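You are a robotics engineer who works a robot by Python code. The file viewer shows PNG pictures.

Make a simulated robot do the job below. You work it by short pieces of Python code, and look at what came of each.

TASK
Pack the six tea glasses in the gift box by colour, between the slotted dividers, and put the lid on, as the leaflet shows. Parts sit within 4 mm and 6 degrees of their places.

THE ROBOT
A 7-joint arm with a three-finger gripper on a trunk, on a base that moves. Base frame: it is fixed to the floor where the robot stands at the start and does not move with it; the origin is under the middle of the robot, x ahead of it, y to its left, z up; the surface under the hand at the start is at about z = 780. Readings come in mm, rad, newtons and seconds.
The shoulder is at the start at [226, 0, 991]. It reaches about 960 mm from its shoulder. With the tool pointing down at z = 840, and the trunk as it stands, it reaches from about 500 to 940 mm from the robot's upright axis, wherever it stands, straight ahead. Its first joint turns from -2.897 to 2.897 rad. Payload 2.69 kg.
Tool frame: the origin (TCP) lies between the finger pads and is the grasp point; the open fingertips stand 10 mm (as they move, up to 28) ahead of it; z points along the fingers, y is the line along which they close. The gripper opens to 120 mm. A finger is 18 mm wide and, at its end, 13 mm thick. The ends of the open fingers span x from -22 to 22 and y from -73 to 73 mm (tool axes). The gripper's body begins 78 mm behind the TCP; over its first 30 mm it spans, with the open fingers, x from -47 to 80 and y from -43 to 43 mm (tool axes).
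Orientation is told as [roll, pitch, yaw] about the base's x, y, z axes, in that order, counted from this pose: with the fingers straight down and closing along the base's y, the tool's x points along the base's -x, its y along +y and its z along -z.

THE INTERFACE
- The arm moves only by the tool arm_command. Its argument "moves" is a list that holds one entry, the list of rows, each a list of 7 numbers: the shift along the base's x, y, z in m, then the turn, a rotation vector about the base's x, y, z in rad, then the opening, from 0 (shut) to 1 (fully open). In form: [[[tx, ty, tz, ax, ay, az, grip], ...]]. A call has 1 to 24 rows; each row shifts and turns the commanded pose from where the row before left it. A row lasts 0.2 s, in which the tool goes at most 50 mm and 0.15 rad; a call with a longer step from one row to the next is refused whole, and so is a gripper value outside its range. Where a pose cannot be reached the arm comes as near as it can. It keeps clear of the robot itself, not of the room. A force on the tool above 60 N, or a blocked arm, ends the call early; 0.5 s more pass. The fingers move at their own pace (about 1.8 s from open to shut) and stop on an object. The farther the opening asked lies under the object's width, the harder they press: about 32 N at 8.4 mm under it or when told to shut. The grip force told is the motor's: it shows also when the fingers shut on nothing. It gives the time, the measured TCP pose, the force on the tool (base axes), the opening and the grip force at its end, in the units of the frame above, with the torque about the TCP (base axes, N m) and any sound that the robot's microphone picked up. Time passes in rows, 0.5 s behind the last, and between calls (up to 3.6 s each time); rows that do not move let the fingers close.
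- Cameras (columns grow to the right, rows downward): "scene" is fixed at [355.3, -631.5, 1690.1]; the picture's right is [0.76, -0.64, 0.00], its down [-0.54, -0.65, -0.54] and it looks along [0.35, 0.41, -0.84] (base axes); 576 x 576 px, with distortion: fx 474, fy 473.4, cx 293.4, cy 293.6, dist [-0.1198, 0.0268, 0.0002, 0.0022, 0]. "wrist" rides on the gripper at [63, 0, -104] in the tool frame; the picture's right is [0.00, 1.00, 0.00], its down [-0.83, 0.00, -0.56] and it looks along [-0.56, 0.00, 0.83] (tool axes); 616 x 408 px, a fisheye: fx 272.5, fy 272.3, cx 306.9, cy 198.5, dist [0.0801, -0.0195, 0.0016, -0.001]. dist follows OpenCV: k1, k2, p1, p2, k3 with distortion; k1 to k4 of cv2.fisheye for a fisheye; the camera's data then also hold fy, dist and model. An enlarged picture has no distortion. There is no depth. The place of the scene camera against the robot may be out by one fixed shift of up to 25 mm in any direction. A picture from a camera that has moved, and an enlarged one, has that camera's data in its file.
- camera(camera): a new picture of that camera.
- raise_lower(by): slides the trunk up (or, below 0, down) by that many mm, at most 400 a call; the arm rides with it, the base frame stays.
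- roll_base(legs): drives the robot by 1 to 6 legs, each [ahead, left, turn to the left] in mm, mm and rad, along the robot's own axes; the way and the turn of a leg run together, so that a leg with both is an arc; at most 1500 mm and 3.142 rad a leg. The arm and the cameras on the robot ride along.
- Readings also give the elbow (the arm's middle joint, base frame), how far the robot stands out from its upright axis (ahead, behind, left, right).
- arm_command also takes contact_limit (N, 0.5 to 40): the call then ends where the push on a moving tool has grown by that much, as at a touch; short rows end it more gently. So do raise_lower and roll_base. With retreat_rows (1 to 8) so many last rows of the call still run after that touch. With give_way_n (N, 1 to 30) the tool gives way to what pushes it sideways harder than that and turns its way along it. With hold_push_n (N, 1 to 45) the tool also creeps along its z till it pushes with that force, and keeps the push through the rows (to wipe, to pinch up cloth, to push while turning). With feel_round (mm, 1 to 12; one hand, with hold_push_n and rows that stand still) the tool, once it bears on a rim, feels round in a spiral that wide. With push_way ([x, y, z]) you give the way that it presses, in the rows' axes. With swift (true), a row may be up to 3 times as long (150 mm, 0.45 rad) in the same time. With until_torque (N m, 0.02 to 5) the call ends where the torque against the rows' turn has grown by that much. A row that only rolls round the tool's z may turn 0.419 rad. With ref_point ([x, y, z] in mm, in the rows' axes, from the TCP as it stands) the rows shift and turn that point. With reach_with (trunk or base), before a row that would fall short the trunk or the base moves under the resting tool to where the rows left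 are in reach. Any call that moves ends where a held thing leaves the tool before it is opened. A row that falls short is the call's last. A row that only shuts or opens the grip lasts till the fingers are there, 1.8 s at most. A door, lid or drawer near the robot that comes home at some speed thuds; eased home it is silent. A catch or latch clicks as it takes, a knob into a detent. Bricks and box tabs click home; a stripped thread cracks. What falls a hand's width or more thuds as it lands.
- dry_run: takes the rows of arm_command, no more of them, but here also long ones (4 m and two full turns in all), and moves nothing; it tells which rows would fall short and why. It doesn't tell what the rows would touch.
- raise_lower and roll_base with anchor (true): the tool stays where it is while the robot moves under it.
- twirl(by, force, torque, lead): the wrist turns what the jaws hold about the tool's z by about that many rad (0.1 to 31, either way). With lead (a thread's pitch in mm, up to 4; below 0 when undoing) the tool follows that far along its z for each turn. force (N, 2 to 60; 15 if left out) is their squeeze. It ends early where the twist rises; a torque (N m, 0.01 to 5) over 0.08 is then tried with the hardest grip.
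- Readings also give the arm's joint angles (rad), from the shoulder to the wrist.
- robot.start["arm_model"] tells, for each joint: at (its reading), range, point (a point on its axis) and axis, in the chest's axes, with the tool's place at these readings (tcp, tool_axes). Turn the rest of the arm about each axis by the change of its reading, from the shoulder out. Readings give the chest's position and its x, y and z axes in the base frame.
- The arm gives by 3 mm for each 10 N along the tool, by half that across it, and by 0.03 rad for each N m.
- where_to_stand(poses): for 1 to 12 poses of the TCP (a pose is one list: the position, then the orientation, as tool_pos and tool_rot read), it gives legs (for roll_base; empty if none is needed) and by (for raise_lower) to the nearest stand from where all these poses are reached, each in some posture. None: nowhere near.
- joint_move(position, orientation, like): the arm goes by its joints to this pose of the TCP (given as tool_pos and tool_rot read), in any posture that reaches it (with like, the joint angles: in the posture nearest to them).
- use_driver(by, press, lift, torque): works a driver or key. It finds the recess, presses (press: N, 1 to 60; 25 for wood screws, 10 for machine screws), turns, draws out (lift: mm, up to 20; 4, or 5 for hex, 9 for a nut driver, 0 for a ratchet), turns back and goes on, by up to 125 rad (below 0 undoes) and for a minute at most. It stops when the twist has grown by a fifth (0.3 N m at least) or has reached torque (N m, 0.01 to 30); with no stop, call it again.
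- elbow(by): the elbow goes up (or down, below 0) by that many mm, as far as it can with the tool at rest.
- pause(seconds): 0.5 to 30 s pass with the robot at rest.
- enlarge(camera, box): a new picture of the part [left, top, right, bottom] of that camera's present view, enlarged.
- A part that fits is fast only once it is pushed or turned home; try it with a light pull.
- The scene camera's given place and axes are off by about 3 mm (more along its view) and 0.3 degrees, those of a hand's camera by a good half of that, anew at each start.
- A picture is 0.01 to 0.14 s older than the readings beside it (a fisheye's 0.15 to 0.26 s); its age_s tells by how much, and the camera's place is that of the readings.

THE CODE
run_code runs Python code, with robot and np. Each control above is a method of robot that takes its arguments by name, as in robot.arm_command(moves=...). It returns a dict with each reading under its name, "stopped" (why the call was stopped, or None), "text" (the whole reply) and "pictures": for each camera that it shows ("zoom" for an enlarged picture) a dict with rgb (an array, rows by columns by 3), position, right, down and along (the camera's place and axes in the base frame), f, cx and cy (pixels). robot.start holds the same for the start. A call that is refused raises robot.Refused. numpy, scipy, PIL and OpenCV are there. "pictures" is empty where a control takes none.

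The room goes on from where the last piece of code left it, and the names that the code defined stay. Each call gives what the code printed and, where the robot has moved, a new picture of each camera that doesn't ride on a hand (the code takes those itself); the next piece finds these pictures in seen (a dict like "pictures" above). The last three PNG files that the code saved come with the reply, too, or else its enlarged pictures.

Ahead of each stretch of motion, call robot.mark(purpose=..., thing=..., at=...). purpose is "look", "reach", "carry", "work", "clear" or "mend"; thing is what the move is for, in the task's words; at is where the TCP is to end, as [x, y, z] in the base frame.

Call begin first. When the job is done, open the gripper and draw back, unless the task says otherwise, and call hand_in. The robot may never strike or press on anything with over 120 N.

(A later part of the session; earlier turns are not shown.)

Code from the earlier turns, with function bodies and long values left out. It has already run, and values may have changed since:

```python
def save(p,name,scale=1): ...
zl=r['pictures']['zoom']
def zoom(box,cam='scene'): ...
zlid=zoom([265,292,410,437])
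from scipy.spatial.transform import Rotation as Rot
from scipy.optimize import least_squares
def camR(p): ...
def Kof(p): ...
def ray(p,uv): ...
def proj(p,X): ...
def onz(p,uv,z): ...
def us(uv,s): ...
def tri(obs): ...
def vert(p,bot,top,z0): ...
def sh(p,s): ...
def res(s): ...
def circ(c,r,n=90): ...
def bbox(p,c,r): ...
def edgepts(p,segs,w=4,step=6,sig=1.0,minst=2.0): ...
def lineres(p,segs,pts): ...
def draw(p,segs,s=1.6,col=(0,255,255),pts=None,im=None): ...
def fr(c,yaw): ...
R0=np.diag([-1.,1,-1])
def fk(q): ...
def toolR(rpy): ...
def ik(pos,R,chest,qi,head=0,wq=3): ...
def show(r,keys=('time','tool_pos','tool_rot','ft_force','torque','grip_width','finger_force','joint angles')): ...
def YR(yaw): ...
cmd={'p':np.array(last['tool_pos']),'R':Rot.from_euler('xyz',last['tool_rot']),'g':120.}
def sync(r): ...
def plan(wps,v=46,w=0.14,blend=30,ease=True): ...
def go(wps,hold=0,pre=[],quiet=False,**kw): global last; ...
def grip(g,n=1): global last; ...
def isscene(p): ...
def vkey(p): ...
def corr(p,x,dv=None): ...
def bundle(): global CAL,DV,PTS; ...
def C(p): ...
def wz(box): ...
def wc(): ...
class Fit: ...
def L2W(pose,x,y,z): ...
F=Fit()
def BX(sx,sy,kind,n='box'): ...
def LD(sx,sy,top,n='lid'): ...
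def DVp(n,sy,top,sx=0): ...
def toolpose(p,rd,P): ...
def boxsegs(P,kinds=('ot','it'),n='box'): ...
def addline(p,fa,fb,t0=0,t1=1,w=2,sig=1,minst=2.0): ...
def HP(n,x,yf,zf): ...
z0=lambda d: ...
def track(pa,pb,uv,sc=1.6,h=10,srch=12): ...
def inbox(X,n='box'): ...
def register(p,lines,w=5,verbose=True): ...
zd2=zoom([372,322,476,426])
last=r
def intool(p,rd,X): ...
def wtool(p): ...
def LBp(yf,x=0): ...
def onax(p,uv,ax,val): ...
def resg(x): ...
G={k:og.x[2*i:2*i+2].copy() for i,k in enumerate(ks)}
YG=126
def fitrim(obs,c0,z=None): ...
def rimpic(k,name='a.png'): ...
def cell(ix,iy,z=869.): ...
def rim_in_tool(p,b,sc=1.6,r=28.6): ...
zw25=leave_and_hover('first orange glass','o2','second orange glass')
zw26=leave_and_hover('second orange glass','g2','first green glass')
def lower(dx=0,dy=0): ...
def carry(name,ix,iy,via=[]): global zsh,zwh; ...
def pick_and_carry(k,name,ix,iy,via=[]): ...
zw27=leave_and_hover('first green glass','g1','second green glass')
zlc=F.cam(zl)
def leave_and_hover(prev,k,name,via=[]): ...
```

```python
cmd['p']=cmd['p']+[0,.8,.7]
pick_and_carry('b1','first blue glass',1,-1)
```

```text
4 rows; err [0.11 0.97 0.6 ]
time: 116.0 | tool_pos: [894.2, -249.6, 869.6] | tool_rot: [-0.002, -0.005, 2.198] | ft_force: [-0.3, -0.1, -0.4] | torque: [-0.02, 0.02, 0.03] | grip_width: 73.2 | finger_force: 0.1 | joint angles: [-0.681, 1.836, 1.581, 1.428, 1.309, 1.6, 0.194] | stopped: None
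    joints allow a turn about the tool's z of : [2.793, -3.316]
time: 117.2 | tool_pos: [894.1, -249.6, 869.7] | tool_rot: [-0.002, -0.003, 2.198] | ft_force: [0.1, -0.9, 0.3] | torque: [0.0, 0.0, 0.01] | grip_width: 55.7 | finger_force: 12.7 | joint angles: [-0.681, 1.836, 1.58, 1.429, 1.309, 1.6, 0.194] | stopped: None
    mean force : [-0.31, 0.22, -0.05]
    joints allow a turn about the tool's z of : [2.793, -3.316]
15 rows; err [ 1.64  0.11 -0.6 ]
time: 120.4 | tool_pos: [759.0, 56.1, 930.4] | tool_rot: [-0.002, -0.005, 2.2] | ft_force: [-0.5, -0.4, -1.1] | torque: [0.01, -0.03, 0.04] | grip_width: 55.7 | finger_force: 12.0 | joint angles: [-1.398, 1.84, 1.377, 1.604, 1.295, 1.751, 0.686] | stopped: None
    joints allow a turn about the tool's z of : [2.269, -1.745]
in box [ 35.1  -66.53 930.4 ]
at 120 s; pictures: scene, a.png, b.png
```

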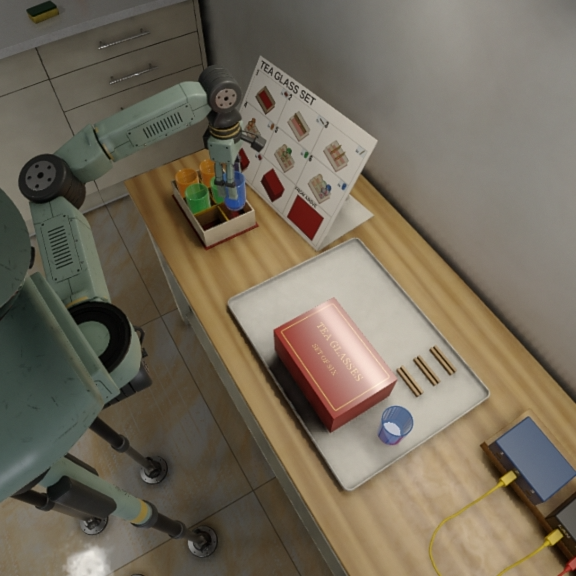

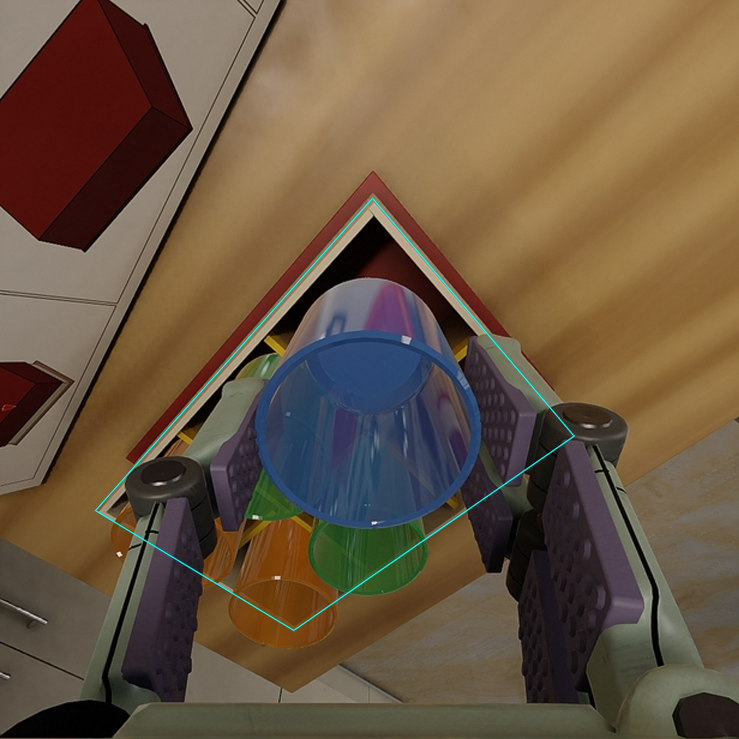

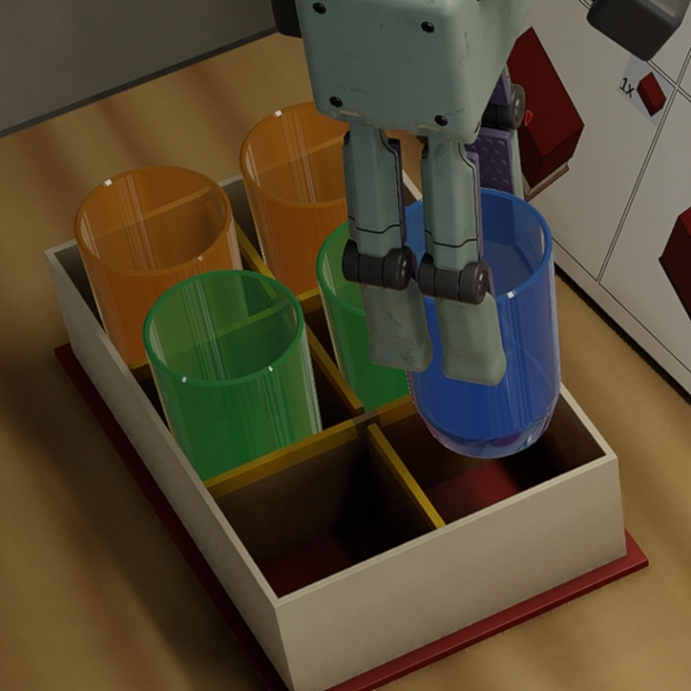

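```python
print(rim_in_tool(zwh,[256,330,482,528],1.2,29))
lower(-1.7,1.0)
save(zoom([165,145,265,245]),'c.png',1.2)
zw29=leave_and_hover('first blue glass','b2','second blue glass')
```

```text
(array([1.6 , 0.17, 3.41]), array([-0.04,  0.04,  0.04, -0.05]))
15 rows; err [0.24 1.01 3.2 ]
time: 124.4 | tool_pos: [755.9, 58.0, 869.0] | tool_rot: [-0.002, -0.003, 2.198] | ft_force: [0.4, -0.1, -0.6] | torque: [0.03, -0.02, 0.02] | grip_width: 55.7 | finger_force: 12.4 | joint angles: [-1.421, 1.761, 1.454, 1.677, 1.372, 1.665, 0.665] | stopped: stopped in row 15: the force on the tool changed by as much as was asked; the commanded pose now lies on the row's line, as far along as the tool got
    joints allow a turn about the tool's z of : [2.269, -2.967]
    stopped in row 15 : the force on the tool changed by as much as was asked; the commanded pose now lies on the row's line, as far along as the tool got
in box [ 31.74 -65.14 869.  ]
time: 124.9 | tool_pos: [755.9, 58.0, 869.0] | tool_rot: [-0.004, -0.003, 2.198] | ft_force: [0.4, 0.4, 0.2] | torque: [-0.01, 0.0, -0.01] | grip_width: 68.0 | finger_force: 0.0 | joint angles: [-1.421, 1.761, 1.454, 1.679, 1.372, 1.665, 0.665] | stopped: None
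    mean force : [-0.1, -0.18, -0.18]
    joints allow a turn about the tool's z of : [2.269, -2.967]
19 rows; err [2.99 1.47 0.9 ]
time: 129.0 | tool_pos: [664.3, -568.0, 910.9] | tool_rot: [0.0, -0.005, 2.198] | ft_force: [1.3, 0.4, 0.7] | torque: [-0.01, 0.04, -0.01] | grip_width: 77.2 | finger_force: 0.1 | joint angles: [-0.141, 1.909, 1.45, 1.754, 1.213, 1.625, -0.698] | stopped: None
    joints allow a turn about the tool's z of : [3.665, -2.269]
at 129 s; pictures: scene, c.png, a.png
```

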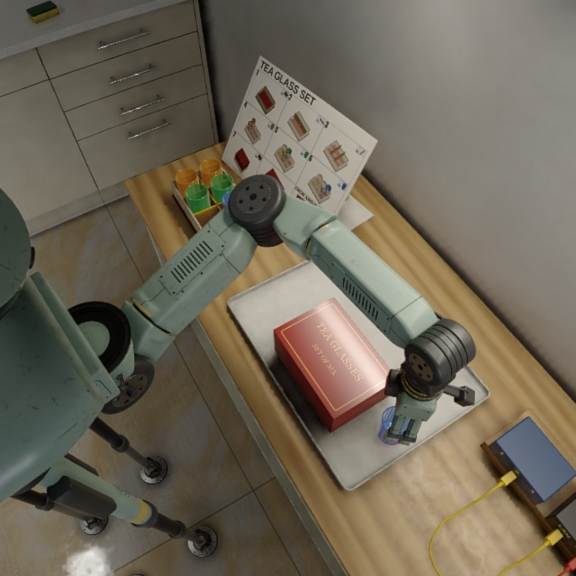

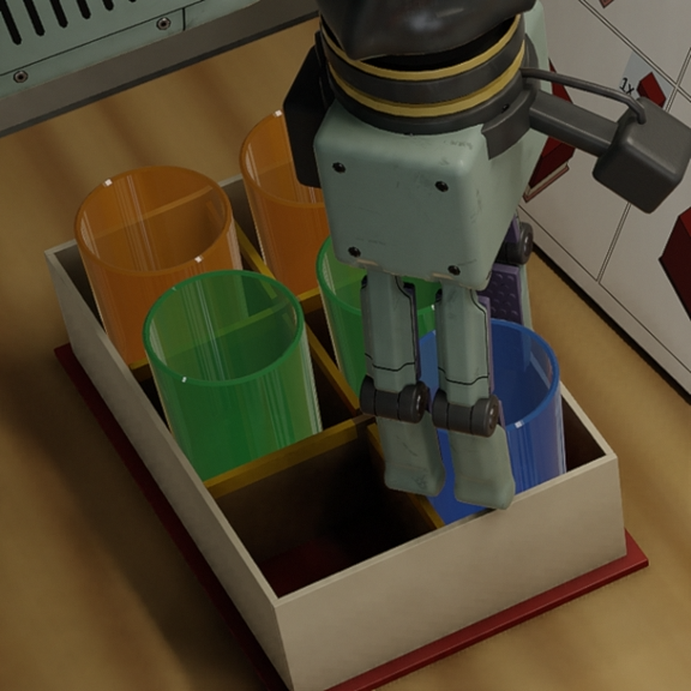

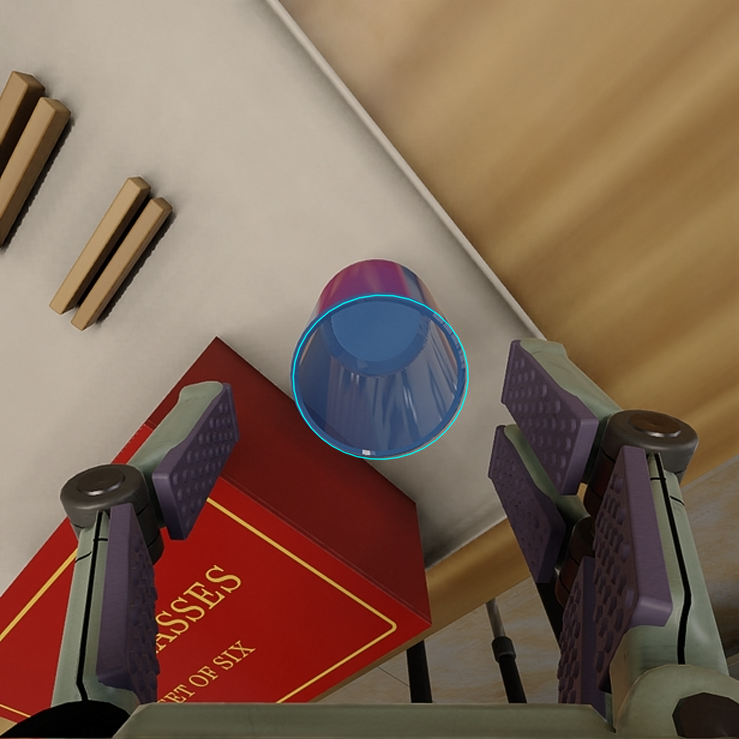

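```python
cmd['p']=cmd['p']+[1.3,1.2,.5]
pick_and_carry('b2','second blue glass',-1,-1)
```

```text
4 rows; err [ 0.59 -0.03  0.1 ]
time: 130.3 | tool_pos: [661.9, -569.5, 869.1] | tool_rot: [0.0, -0.005, 2.2] | ft_force: [-0.1, -0.9, -0.6] | torque: [0.0, 0.02, 0.01] | grip_width: 72.9 | finger_force: 0.1 | joint angles: [-0.14, 1.862, 1.511, 1.794, 1.271, 1.566, -0.719] | stopped: None
    joints allow a turn about the tool's z of : [3.665, -2.269]
time: 131.4 | tool_pos: [661.9, -569.6, 869.1] | tool_rot: [0.0, -0.005, 2.2] | ft_force: [0.0, 0.5, 0.5] | torque: [0.0, 0.02, -0.02] | grip_width: 55.8 | finger_force: 12.6 | joint angles: [-0.14, 1.862, 1.51, 1.794, 1.271, 1.566, -0.719] | stopped: None
    mean force : [-0.21, -0.33, 0.09]
    joints allow a turn about the tool's z of : [3.665, -2.269]
22 rows; err [-0.69 -0.5  -0.4 ]
time: 136.0 | tool_pos: [690.5, 66.0, 930.6] | tool_rot: [0.0, -0.005, 2.2] | ft_force: [-0.2, -1.3, -1.4] | torque: [-0.01, 0.0, 0.01] | grip_width: 55.8 | finger_force: 12.6 | joint angles: [-1.588, 1.817, 1.312, 1.794, 1.271, 1.763, 0.675] | stopped: None
    joints allow a turn about the tool's z of : [2.269, -1.396]
in box [-34.11 -67.51 930.6 ]
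at 136 s; pictures: scene, a.png, b.png
```

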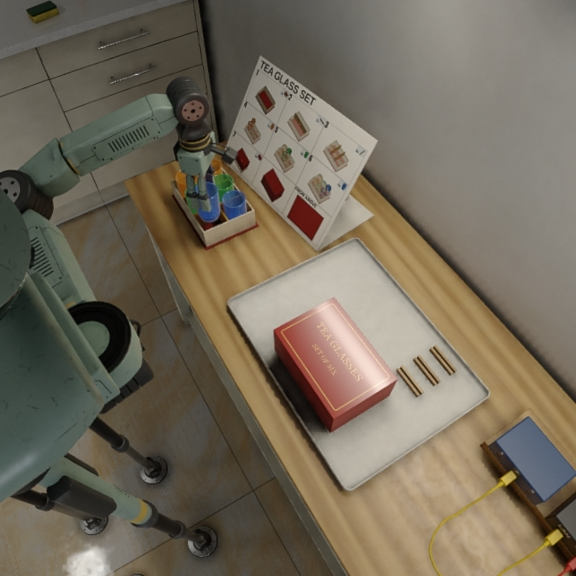

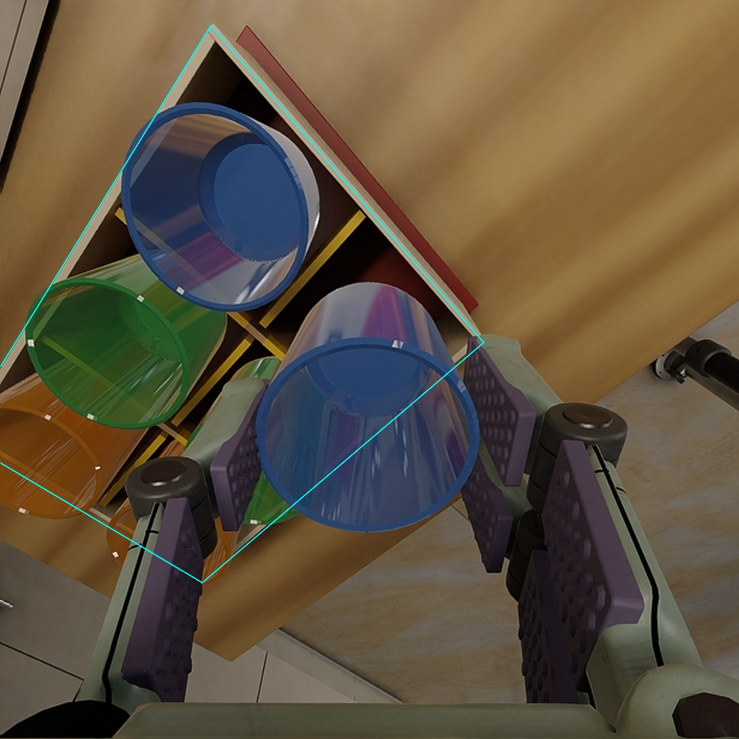

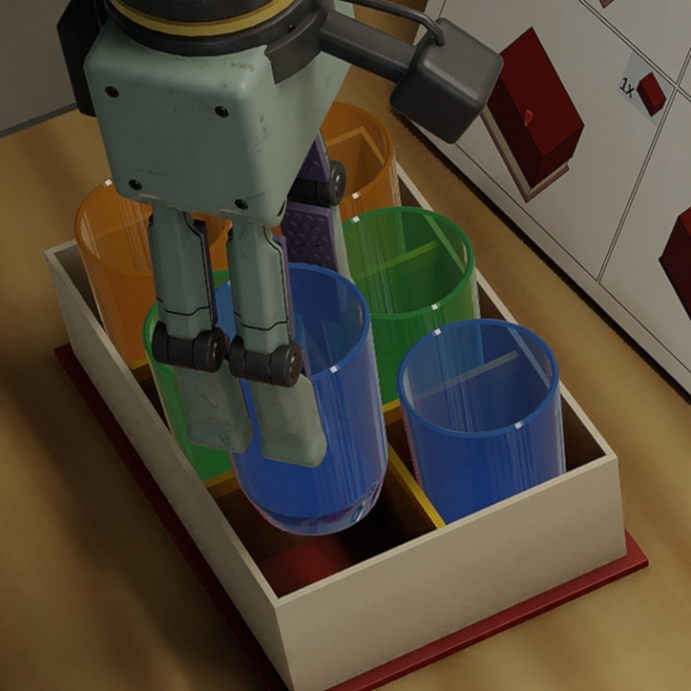

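```python
lower(0,.3)
robot.mark(purpose='clear',thing='second blue glass',at=list(cmd['p']+[0,0,45]))
grip(68)
zsB=zoom([165,145,265,245]);save(zsB,'a.png',1.6)
zlid2=zoom([265,292,410,437]);save(zlid2,'b.png',1.6)
zt2=zoom([220,225,500,505]);save(zt2,'c.png',1.6)
```

```text
15 rows; err [-1.49 -2.3   2.2 ]
time: 139.8 | tool_pos: [689.7, 64.5, 868.0] | tool_rot: [-0.002, -0.005, 2.2] | ft_force: [-0.4, 1.3, 0.6] | torque: [0.0, -0.01, 0.01] | grip_width: 55.8 | finger_force: 12.7 | joint angles: [-1.604, 1.74, 1.401, 1.868, 1.361, 1.682, 0.654] | stopped: stopped in row 15: the force on the tool changed by as much as was asked; the commanded pose now lies on the row's line, as far along as the tool got
    joints allow a turn about the tool's z of : [2.269, -2.443]
    stopped in row 15 : the force on the tool changed by as much as was asked; the commanded pose now lies on the row's line, as far along as the tool got
in box [-34.66 -69.11 868.  ]
time: 140.6 | tool_pos: [689.7, 64.5, 868.0] | tool_rot: [0.0, -0.005, 2.2] | ft_force: [0.8, -0.5, 0.1] | torque: [0.0, 0.0, -0.02] | grip_width: 68.1 | finger_force: 0.1 | joint angles: [-1.604, 1.74, 1.401, 1.868, 1.361, 1.682, 0.654] | stopped: None
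    mean force : [-0.14, -0.02, 0.09]
    joints allow a turn about the tool's z of : [2.269, -2.443]
at 141 s; pictures: scene, a.png, b.png, c.png
```

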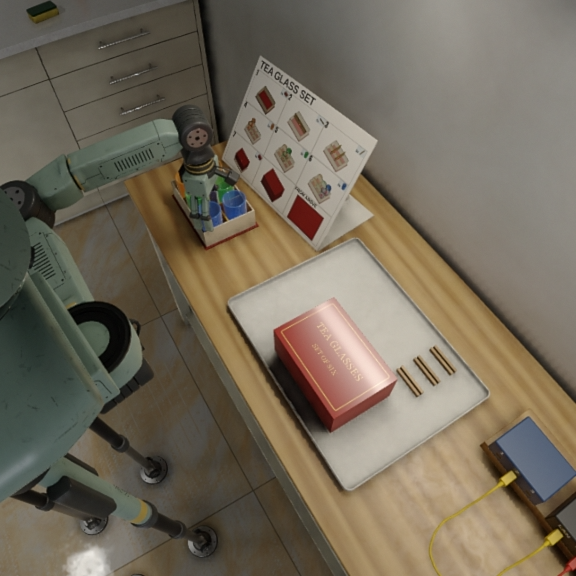

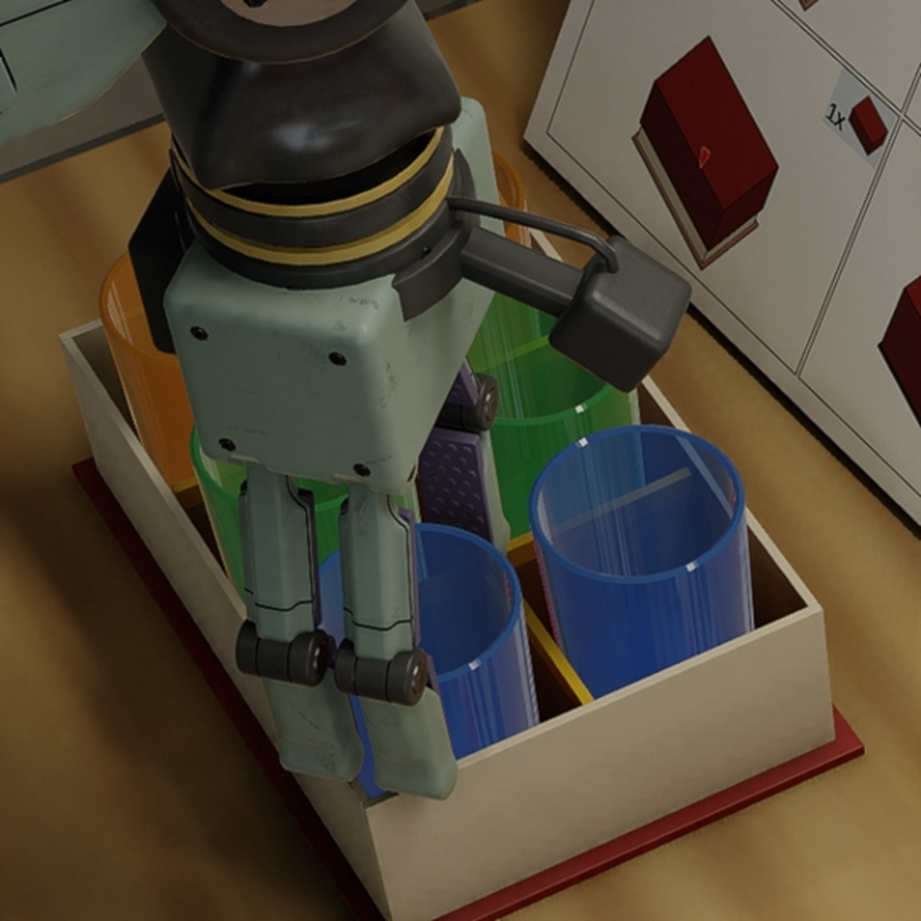

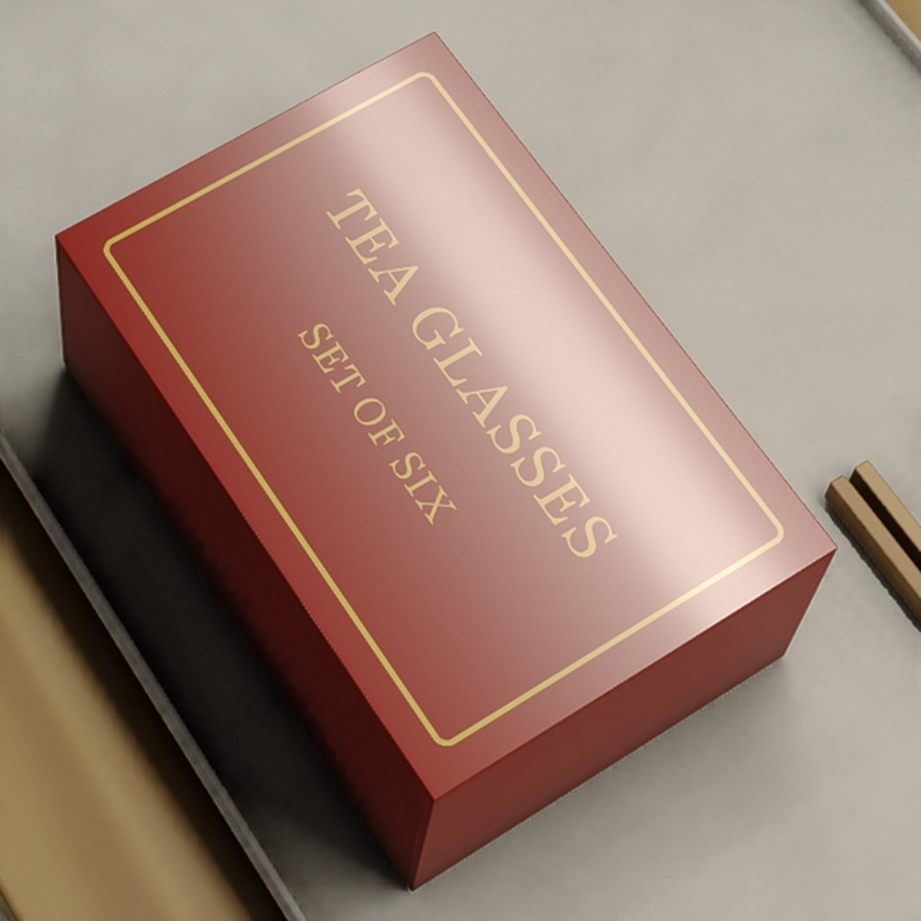

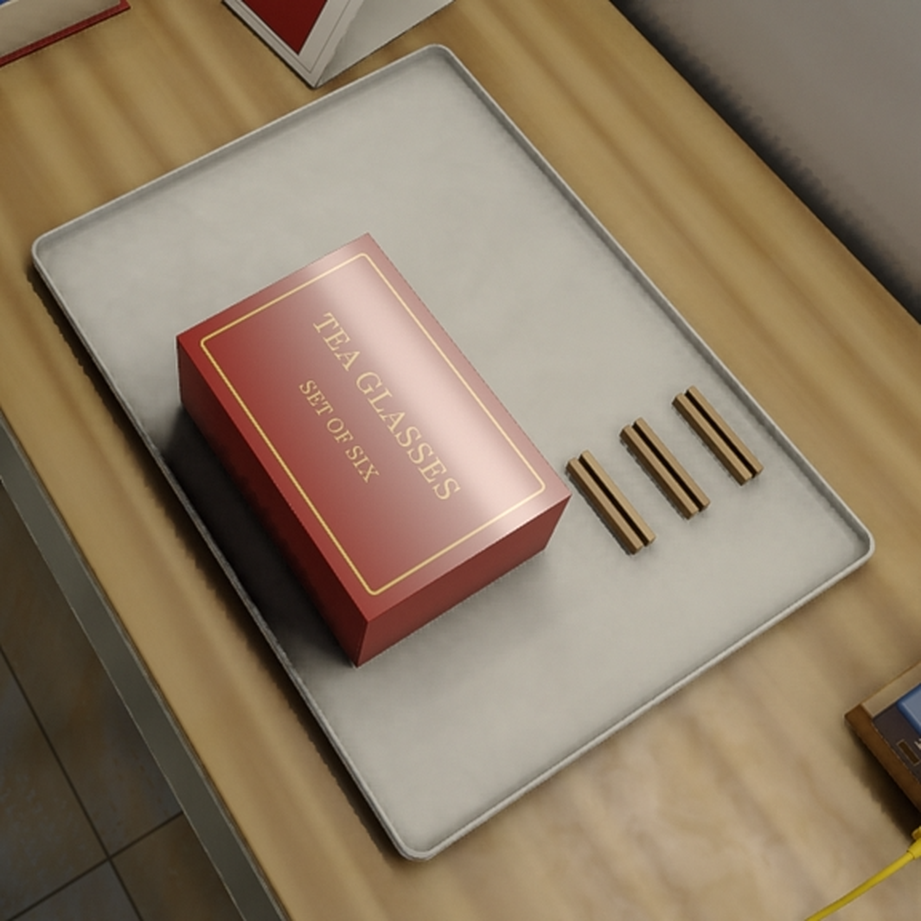

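```python
for u in ([54,238],[432,800],[835,549],[433,32]): print(track(zlid,zlid2,u))
F.par('lid2',F.P['lid']+[.5,-.1,0])
def handR(beta,yaw=-9,roll=0):
    # fingers point along the lid's +x, beta degrees below level; two fingers below, thumb above
    return YR(yaw)*Rot.from_euler('x',roll,degrees=True)*Rot.from_euler('y',beta-90,degrees=True)*YR(90)
print(handR(10).as_matrix()@R0)
lc=np.array([689.5,-500.2,-9])
key=[(L2W(lc,-135,0,850),68),(L2W(lc,-105,0,865),50),(L2W(lc,-60,0,880),23),(L2W(lc,-50,0,890),37),(L2W(lc,-80,0,950),10),(L2W(F.P['box2'],-80,-300,950),10),(L2W(F.P['box2'],-80,0,950),10),(L2W(F.P['box2'],-80,0,845),10)]
print(robot.where_to_stand(poses=[list(map(float,np.r_[p,handR(b).as_euler('xyz')])) for p,b in key])['text'])
for b in ([90,-222],[-30,-222],[-120,-222],[-200,-222],[-120,-300]):
    ch=np.array([b[0]+125.6,b[1],991.2]);print(b);q=np.array([-0.6,1.9,1.4,2.0,1.2,1.6,0.3])
    for p,be in key:
        q,e=ik(p,handR(be).as_matrix()@R0,ch,q);pts=fk(q)[2]+ch;print('  ',p,be,q,round(e,1),pts[3],pts[5])
zc=F.cam(zt2)
print('tray rim',inbox(onz(zc,us([[100,385],[250,630],[600,748],[750,645]],1.6),795),'lid2'))
zdc=F.cam(zd2)
print('holder',vert(zdc,us([393,657],1.6),us([401,641],1.6),784.2),inbox(onz(zdc,us([[393,657],[208,426]],1.6),784.2),'lid2'))
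```

```text
(array([ 1.6, -0.4]), np.float32(0.9975032))
(array([ 2. , -0.8]), np.float32(0.99723536))
(array([ 5.6, -4.8]), np.float32(0.88365364))
(array([ 1.2, -0.4]), np.float32(0.97409457))
[[-0.16 -0.17  0.97]
 [-0.99  0.03 -0.15]
 [-0.   -0.98 -0.17]]
legs: []
by: -300.0
[90, -222]
   [ 556.16 -479.08  850.  ] 68 [-0.32  1.98  1.42  2.49  1.55  1.5  -0.49] 0.1 [ 637.82 -153.51 1140.58] [ 469.09 -465.3  1068.28]
   [ 585.79 -483.77  865.  ] 50 [-0.25  2.09  1.5   2.56  1.8   1.58 -0.65] 0.0 [ 626.8  -179.11 1170.51] [ 436.33 -460.11 1045.32]
   [ 630.24 -490.81  880.  ] 23 [-0.01  2.13  1.84  2.57  2.24  1.86 -0.88] 13.1 [ 626.72 -253.99 1172.9 ] [ 419.9  -472.64  972.07]
   [ 640.12 -492.38  890.  ] 37 [-0.26  2.09  1.57  2.54  2.05  1.67 -0.63] 0.0 [ 627.61 -176.3  1168.39] [ 454.38 -463.   1031.6 ]
   [ 610.48 -487.69  950.  ] 10 [-0.02  2.16  1.71  2.57  2.27  2.01 -0.79] 36.0 [ 617.41 -251.58 1188.36] [ 404.83 -478.8  1003.72]
   [ 608.7  -156.41  950.  ] 10 [-1.85  0.42  0.79  2.57  1.6   1.45  1.78] 120.7 [293.25 -51.78 672.82] [440.03  20.02 995.64]
   [655.77 139.87 950.  ] 10 [-1.86  0.61  0.65  2.12  1.58  1.36  2.05] 0.0 [270.86   4.78 712.98] [426.8  176.13 990.89]
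   [655.77 139.87 845.  ] 10 [-1.92  0.36  0.71  2.08  1.65  1.41  2.32] 0.0 [285.55 -71.81 663.51] [426.81 176.18 885.91]
[-30, -222]
   [ 556.16 -479.08  850.  ] 68 [-0.44  1.91  1.5   2.25  1.65  1.46 -0.12] 0.0 [ 517.45 -109.4  1111.9 ] [ 469.08 -465.3  1068.28]
   [ 585.79 -483.77  865.  ] 50 [-0.43  1.96  1.56  2.35  1.97  1.48 -0.29] 0.0 [ 513.73 -116.24 1127.  ] [ 436.33 -460.12 1045.33]
   [ 630.24 -490.81  880.  ] 23 [-0.33  1.97  1.8   2.41  2.55  1.64 -0.52] 0.0 [ 523.97 -146.05 1122.51] [ 416.22 -456.94  972.  ]
   [ 640.12 -492.38  890.  ] 37 [-0.42  1.95  1.61  2.31  2.23  1.49 -0.3 ] 0.0 [ 515.89 -118.51 1123.64] [ 454.39 -462.99 1031.61]
   [ 610.48 -487.69  950.  ] 10 [-0.32  2.04  1.74  2.5   2.64  1.81 -0.54] 0.0 [ 514.25 -153.88 1148.22] [ 381.52 -451.43  990.88]
   [ 608.7  -156.41  950.  ] 10 [-1.86  1.68  1.59  2.57  2.86  0.46  0.14] 54.3 [ 128.51  131.18 1031.2 ] [424.19 -74.4  996.19]
   [655.77 139.87 950.  ] 10 [-2.01  1.78  1.72  1.96  2.86 -0.24  0.18] 0.1 [  77.66  112.62 1061.57] [426.79 176.05 990.86]
   [655.77 139.87 845.  ] 10 [-1.98  1.57  1.85  1.91  2.86 -0.23  0.42] 0.0 [ 82.38 121.42 982.33] [426.8  176.12 885.89]
[-120, -222]
   [ 556.16 -479.08  850.  ] 68 [-0.44  1.88  1.56  2.02  1.67  1.4   0.11] 0.0 [ 430.75 -106.93 1100.14] [ 469.07 -465.3  1068.28]
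   [ 585.79 -483.77  865.  ] 50 [-0.46  1.9   1.6   2.13  2.02  1.36 -0.06] 0.0 [ 427.23 -103.71 1106.93] [ 436.34 -460.13 1045.33]
   [ 630.24 -490.81  880.  ] 23 [-0.41  1.86  1.78  2.2   2.64  1.45 -0.31] 0.0 [ 437.54 -114.34 1086.38] [ 416.22 -456.94  972.  ]
   [ 640.12 -492.38  890.  ] 37 [-0.44  1.87  1.64  2.08  2.28  1.35 -0.09] 0.0 [ 432.61 -107.43 1094.99] [ 454.4  -462.99 1031.62]
   [ 610.48 -487.69  950.  ] 10 [-0.43  1.9   1.73  2.3   2.79  1.6  -0.35] 0.0 [ 430.97 -111.33 1103.99] [ 381.52 -451.44  990.89]
   [ 608.7  -156.41  950.  ] 10 [-1.61  1.53  1.56  2.5   2.86  0.77  0.24] 0.1 [127.49 138.83 978.66] [ 379.76 -120.25  990.99]
   [655.77 139.87 950.  ] 10 [-1.76  1.77  1.74  1.77  2.86 -0.18  0.15] 0.1 [  73.55  132.42 1055.98] [426.77 176.02 990.84]
   [655.77 139.87 845.  ] 10 [-1.74  1.54  1.81  1.72  2.86 -0.17  0.38] 0.0 [ 77.52 138.13 972.35] [426.8  176.12 885.89]
[-200, -222]
   [ 556.16 -479.08  850.  ] 68 [-0.39  1.85  1.61  1.77  1.67  1.35  0.32] 0.0 [ 358.74 -121.38 1089.83] [ 469.05 -465.29 1068.27]
   [ 585.79 -483.77  865.  ] 50 [-0.43  1.86  1.64  1.89  2.02  1.26  0.12] 0.0 [ 354.57 -110.84 1092.48] [ 436.35 -460.13 1045.34]
   [ 630.24 -490.81  880.  ] 23 [-0.42  1.78  1.76  1.97  2.67  1.28 -0.16] 0.0 [ 362.75 -109.79 1058.81] [ 416.22 -456.94  972.  ]
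   [ 640.12 -492.38  890.  ] 37 [-0.41  1.81  1.65  1.84  2.29  1.23  0.09] 0.0 [ 361.67 -115.62 1072.3 ] [ 454.4  -462.99 1031.63]
   [ 610.48 -487.69  950.  ] 10 [-0.45  1.8   1.71  2.09  2.86  1.41 -0.21] 0.0 [ 356.8   -98.95 1068.64] [ 381.52 -451.45  990.9 ]
   [ 608.7  -156.41  950.  ] 10 [-1.41  1.55  1.56  2.27  2.86  0.72  0.23] 0.1 [116.6  128.01 984.5 ] [ 379.75 -120.22  990.96]
   [655.77 139.87 950.  ] 10 [-1.53  1.76  1.77  1.54  2.86 -0.18  0.11] 0.1 [  73.07  131.28 1052.62] [426.76 176.02 990.83]
   [655.77 139.87 845.  ] 10 [-1.52  1.53  1.8   1.5   2.86 -0.18  0.34] 0.0 [ 77.03 135.35 969.04] [426.8  176.12 885.89]
[-120, -300]
   [ 556.16 -479.08  850.  ] 68 [-0.68  1.86  1.51  2.14  1.67  1.38  0.21] 0.0 [ 396.54 -111.85 1095.07] [ 469.07 -465.31 1068.28]
   [ 585.79 -483.77  865.  ] 50 [-0.7   1.85  1.54  2.26  2.04  1.33  0.04] 0.0 [ 392.18 -104.19 1093.01] [ 436.35 -460.12 1045.34]
   [ 630.24 -490.81  880.  ] 23 [-0.68  1.77  1.72  2.33  2.73  1.39 -0.19] 0.0 [ 403.44 -105.2  1055.85] [ 416.22 -456.94  972.01]
   [ 640.12 -492.38  890.  ] 37 [-0.68  1.8   1.57  2.21  2.32  1.32  0.02] 0.0 [ 400.77 -107.55 1072.89] [ 454.4  -462.99 1031.62]
   [ 610.48 -487.69  950.  ] 10 [-0.7   1.89  1.69  2.44  2.86  1.49 -0.31] 0.1 [ 391.17 -106.74 1100.45] [ 381.52 -451.46  990.95]
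   [ 608.7  -156.41  950.  ] 10 [-1.78  1.64  1.6   2.4   2.86  0.47  0.2 ] 0.1 [  66.23   58.81 1014.41] [ 379.75 -120.26  990.92]
   [655.77 139.87 950.  ] 10 [-1.7   1.78  1.8   1.5   2.86 -0.4   0.13] 0.1 [  92.42   55.21 1058.19] [426.76 176.   990.84]
   [655.77 139.87 845.  ] 10 [-1.68  1.58  1.86  1.46  2.86 -0.4   0.32] 0.0 [ 98.36  61.59 985.51] [426.79 176.12 885.89]
tray rim [[-114.81  138.4   795.  ]
 [-116.84  -54.37  795.  ]
 [  20.51 -220.69  795.  ]
 [ 136.45 -221.04  795.  ]]
holder (array([ 757.55, -554.55,  784.2 ]), array([ 757.46, -554.12,  794.13])) [[ 118.1  -138.63  784.2 ]
 [ 117.43  -69.8   784.2 ]]
at 141 s; pictures: scene
```

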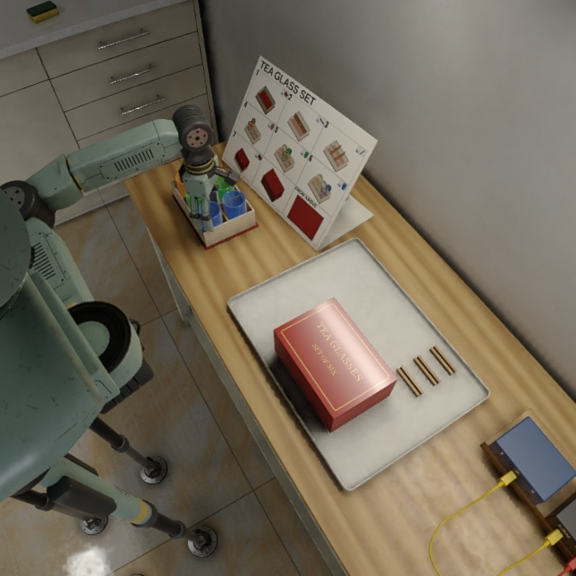

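```python
lid=F.P['lid2'].copy();print(lid)
yawC=218.3-90+lid[2]
xh=YR(lid[2]).apply([0.62,-0.785,0])
tC=L2W(lid,-42.2,78.2,850)
p=cmd['p'].copy();cmd['p']=p+[-.5,-.8,0];p=cmd['p'].copy()
robot.mark(purpose='reach',thing='lid',at=list(tC))
q=tC-7*xh
wps=[(np.r_[p[:2],902],None,68,24),(np.r_[p[:2],940],None,78),(np.r_[(p[:2]+2*q[:2])/3,940],yawC,120),(np.r_[q[:2],935],yawC,120),(np.r_[q[:2],898],yawC,120,25)]
r=go(wps,blend=[0,30,30,25],v=49,hold=2)
def lidsegs(P,n):
    cs=[(-1,-1),(1,-1),(1,1),(-1,1)];return [(LD(*cs[i],t,n)(P),LD(*cs[(i+1)%4],t,n)(P)) for t in (1,) for i in range(4)]
zw30=wz([127,0,487,320]);save(draw(corr(zw30,F.P['cal']),lidsegs(F.P,'lid2')),'a.png')
zsC=zoom([165,145,265,245]);save(zsC,'b.png',1.6)
```

```text
[ 661.06 -400.1    -8.44]
15 rows; err [ 1.3  -2.02 -0.9 ]
time: 143.8 | tool_pos: [628.6, -312.5, 897.1] | tool_rot: [0.004, 0.0, 2.093] | ft_force: [0.0, 0.3, 0.0] | torque: [0.0, -0.02, -0.01] | grip_width: 120.2 | finger_force: 0.1 | joint angles: [-0.956, 1.874, 1.25, 2.309, 1.129, 1.592, -0.356] | stopped: None
    mean force : [0.18, 0.25, -0.52]
    joints allow a turn about the tool's z of : [3.491, -2.793]
at 144 s; pictures: scene, a.png, b.png
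```

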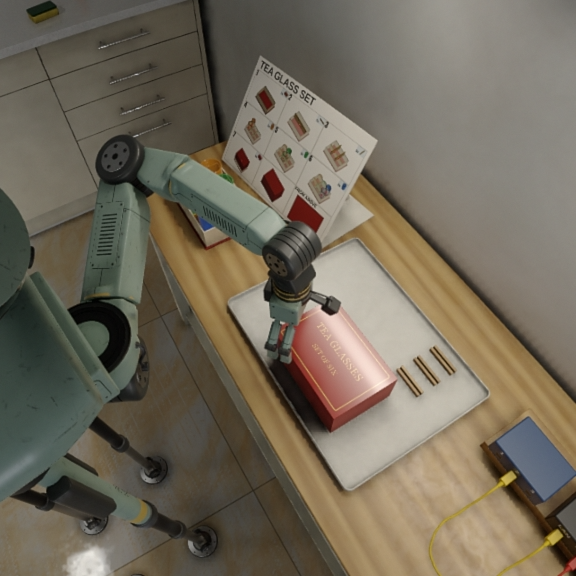

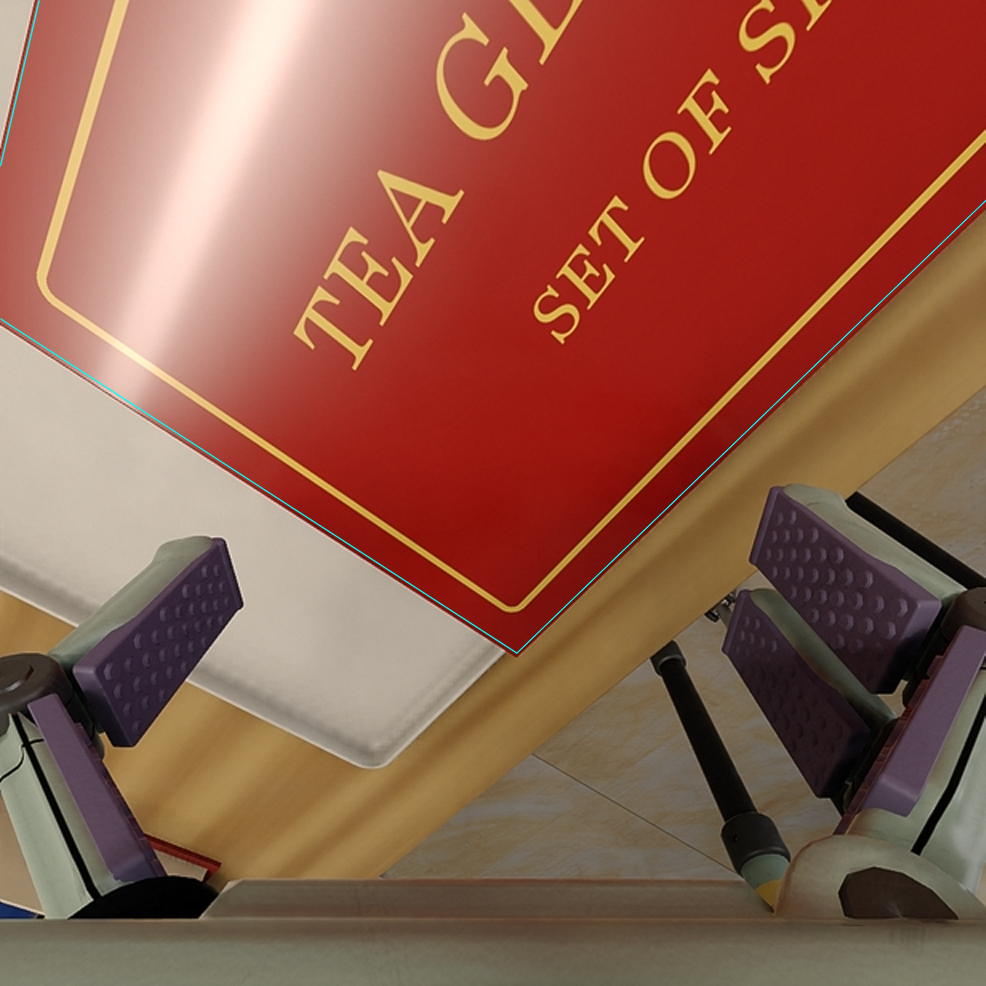

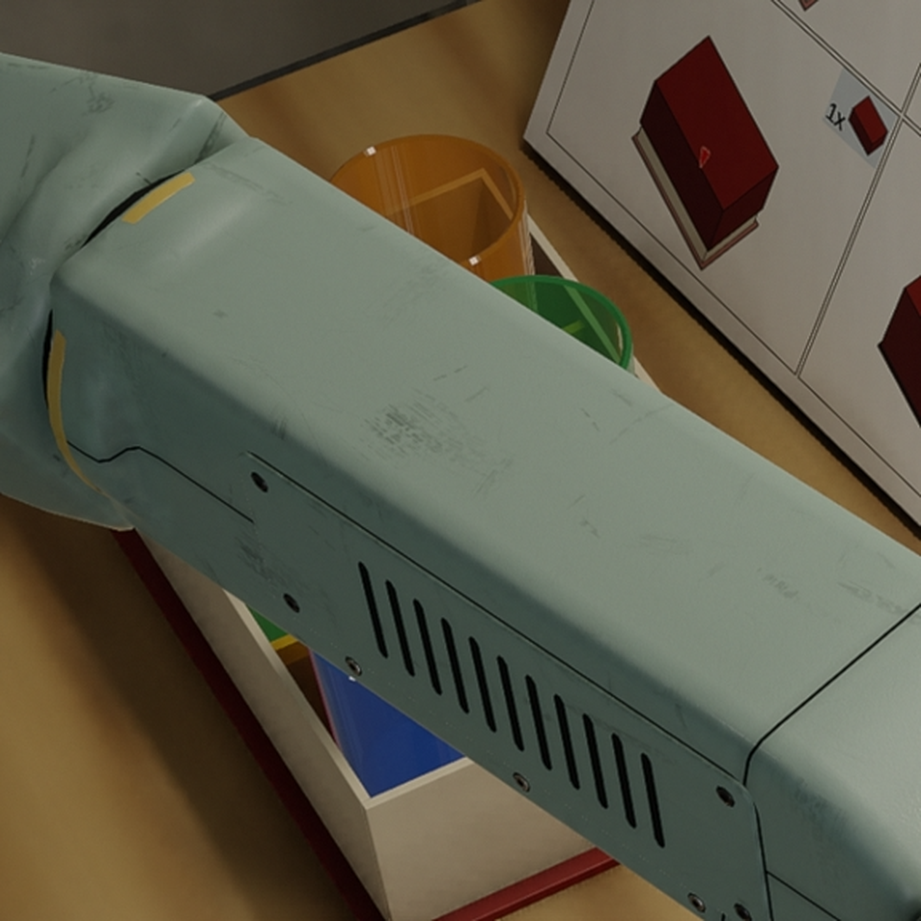

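```python
cmd['p']=cmd['p']+[.8,-1.4,-.5]
r=go([(np.r_[q[:2],862],None,120,18),(tC,None,120,8)],blend=6)
zw31=wz([127,0,487,320]);zs31=zoom([265,292,410,437])
r=robot.arm_command(moves=[[[0,0,0,0,0,0,g/120] for g in (111,101,101)]]);show(r);last=r;cmd['g']=101
zw32=wz([127,0,487,320]);zs32=zoom([265,292,410,437])
save(np.hstack([zw31['rgb'],zw32['rgb']]),'a.png');save(zs32,'b.png',1.6)
for u in ([432,800],[835,549]): print(track(zs31,zs32,u,srch=20))
```

```text
5 rows; err [-1.79  0.75 -1.1 ]
time: 145.1 | tool_pos: [629.0, -315.8, 848.9] | tool_rot: [0.002, -0.002, 2.093] | ft_force: [-0.5, -0.6, 0.1] | torque: [-0.02, 0.0, -0.02] | grip_width: 120.2 | finger_force: 0.1 | joint angles: [-0.939, 1.833, 1.374, 2.356, 1.246, 1.522, -0.386] | stopped: None
    joints allow a turn about the tool's z of : [3.491, -2.618]
time: 146.3 | tool_pos: [629.4, -316.0, 849.2] | tool_rot: [0.004, -0.002, 2.093] | ft_force: [0.3, 0.0, -0.4] | torque: [-0.04, 0.01, -0.01] | grip_width: 101.0 | finger_force: 0.7 | joint angles: [-0.937, 1.833, 1.374, 2.354, 1.244, 1.522, -0.384] | stopped: None
    mean force : [0.07, -0.27, 0.21]
    joints allow a turn about the tool's z of : [3.491, -2.618]
(array([ 8. , -0.8]), np.float32(0.9976634))
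(array([6.4, 6.4]), np.float32(0.8831294))
at 146 s; pictures: scene, a.png, b.png
```

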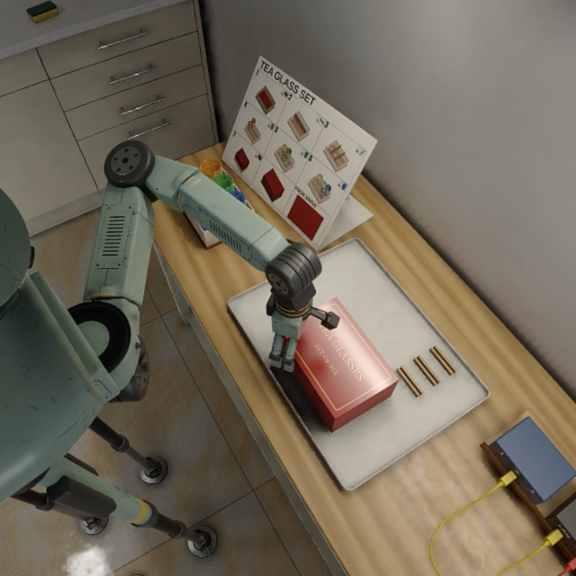

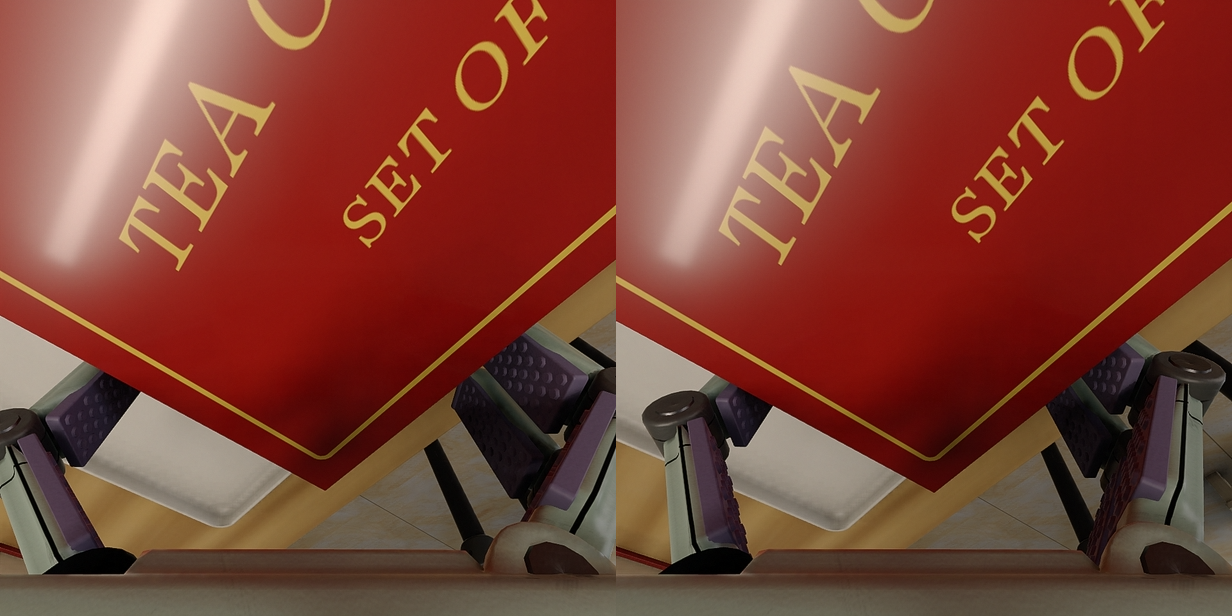

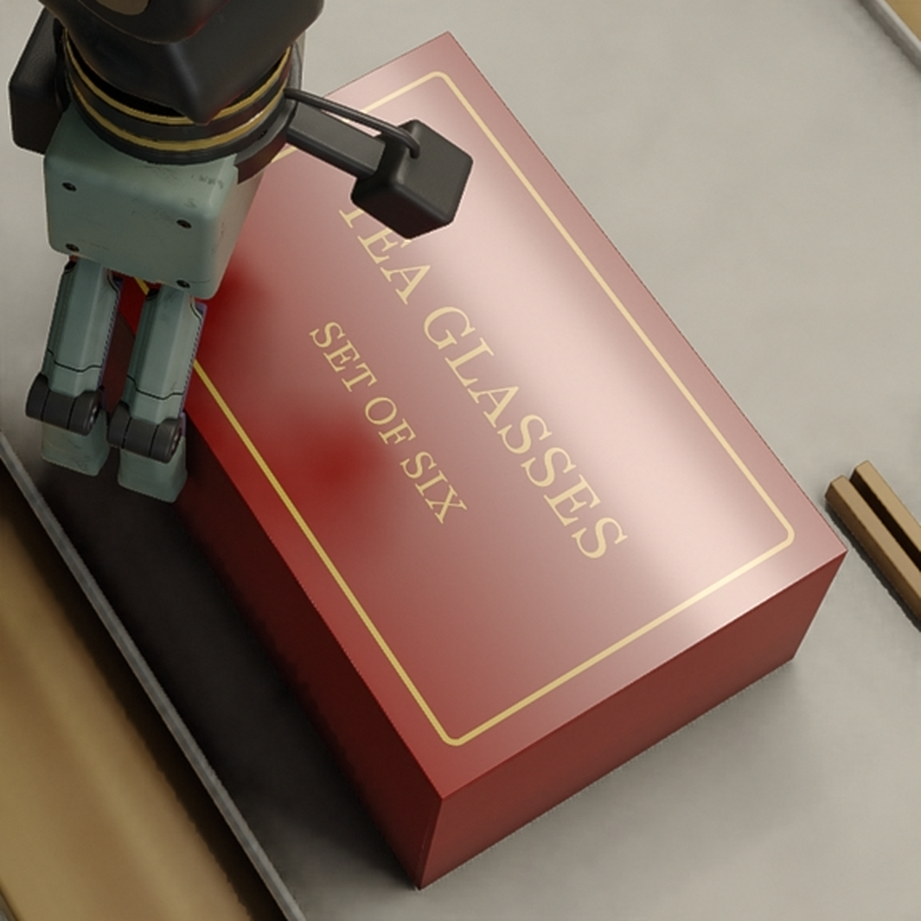

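```python
def fitlid(p,obs,x0):
    c=F.cam(p)
    s=least_squares(lambda x:np.concatenate([proj(c,L2W(x,sx*F.P['ld'][0],sy*F.P['ld'][1],F.P['ld'][3]))[0]-us(u,1.6) for (sx,sy),u in obs]),x0);return s.x,s.fun
print(fitlid(zlid2,[((-1,-1),[434,799]),((1,-1),[837,548]),((1,1),[434,32]),((-1,1),[55.5,237.5])],lid))
l3,e=fitlid(zs32,[((-1,-1),[442,798]),((1,-1),[847,550]),((1,1),[448,31])],lid);print(l3,e)
goal=L2W(lid,117.7-72.1,-96,0)[:2];d=np.r_[goal-l3[:2],0];print(goal,d)
robot.mark(purpose='work',thing='lid',at=list(cmd['p']+d))
ex=YR(-9).apply([1,0,0]);ey=YR(-9).apply([0,1,0])
p=cmd['p'].copy()
r=go([(p+d-7*ex+4*ey,None,101,13),(p+d-1*ex,None,101,4)],blend=3,hold=1)
zs33=zoom([295,325,450,480]);save(zs33,'a.png',1.6)
w33=wc();save(w33,'b.png',1.6)
```

```text
(array([ 661.  , -400.02,   -8.38]), array([ 0.27,  0.75,  0.04, -0.24, -0.04,  0.24, -0.3 , -0.9 ]))
[ 663.94 -401.81   -8.96] [-0.09  0.08  0.02 -0.2   0.09  0.14]
[ 692.09 -501.75] [ 28.14 -99.94   0.  ]
12 rows; err [-1.74  0.83  0.9 ]
time: 148.8 | tool_pos: [656.2, -415.5, 850.9] | tool_rot: [0.002, -0.003, 2.092] | ft_force: [-0.2, 0.5, -0.2] | torque: [0.0, -0.02, -0.01] | grip_width: 101.0 | finger_force: 0.0 | joint angles: [-0.602, 1.876, 1.464, 2.152, 1.253, 1.492, -0.503] | stopped: None
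    joints allow a turn about the tool's z of : [3.491, -2.618]
at 149 s; pictures: scene, a.png, b.png
```

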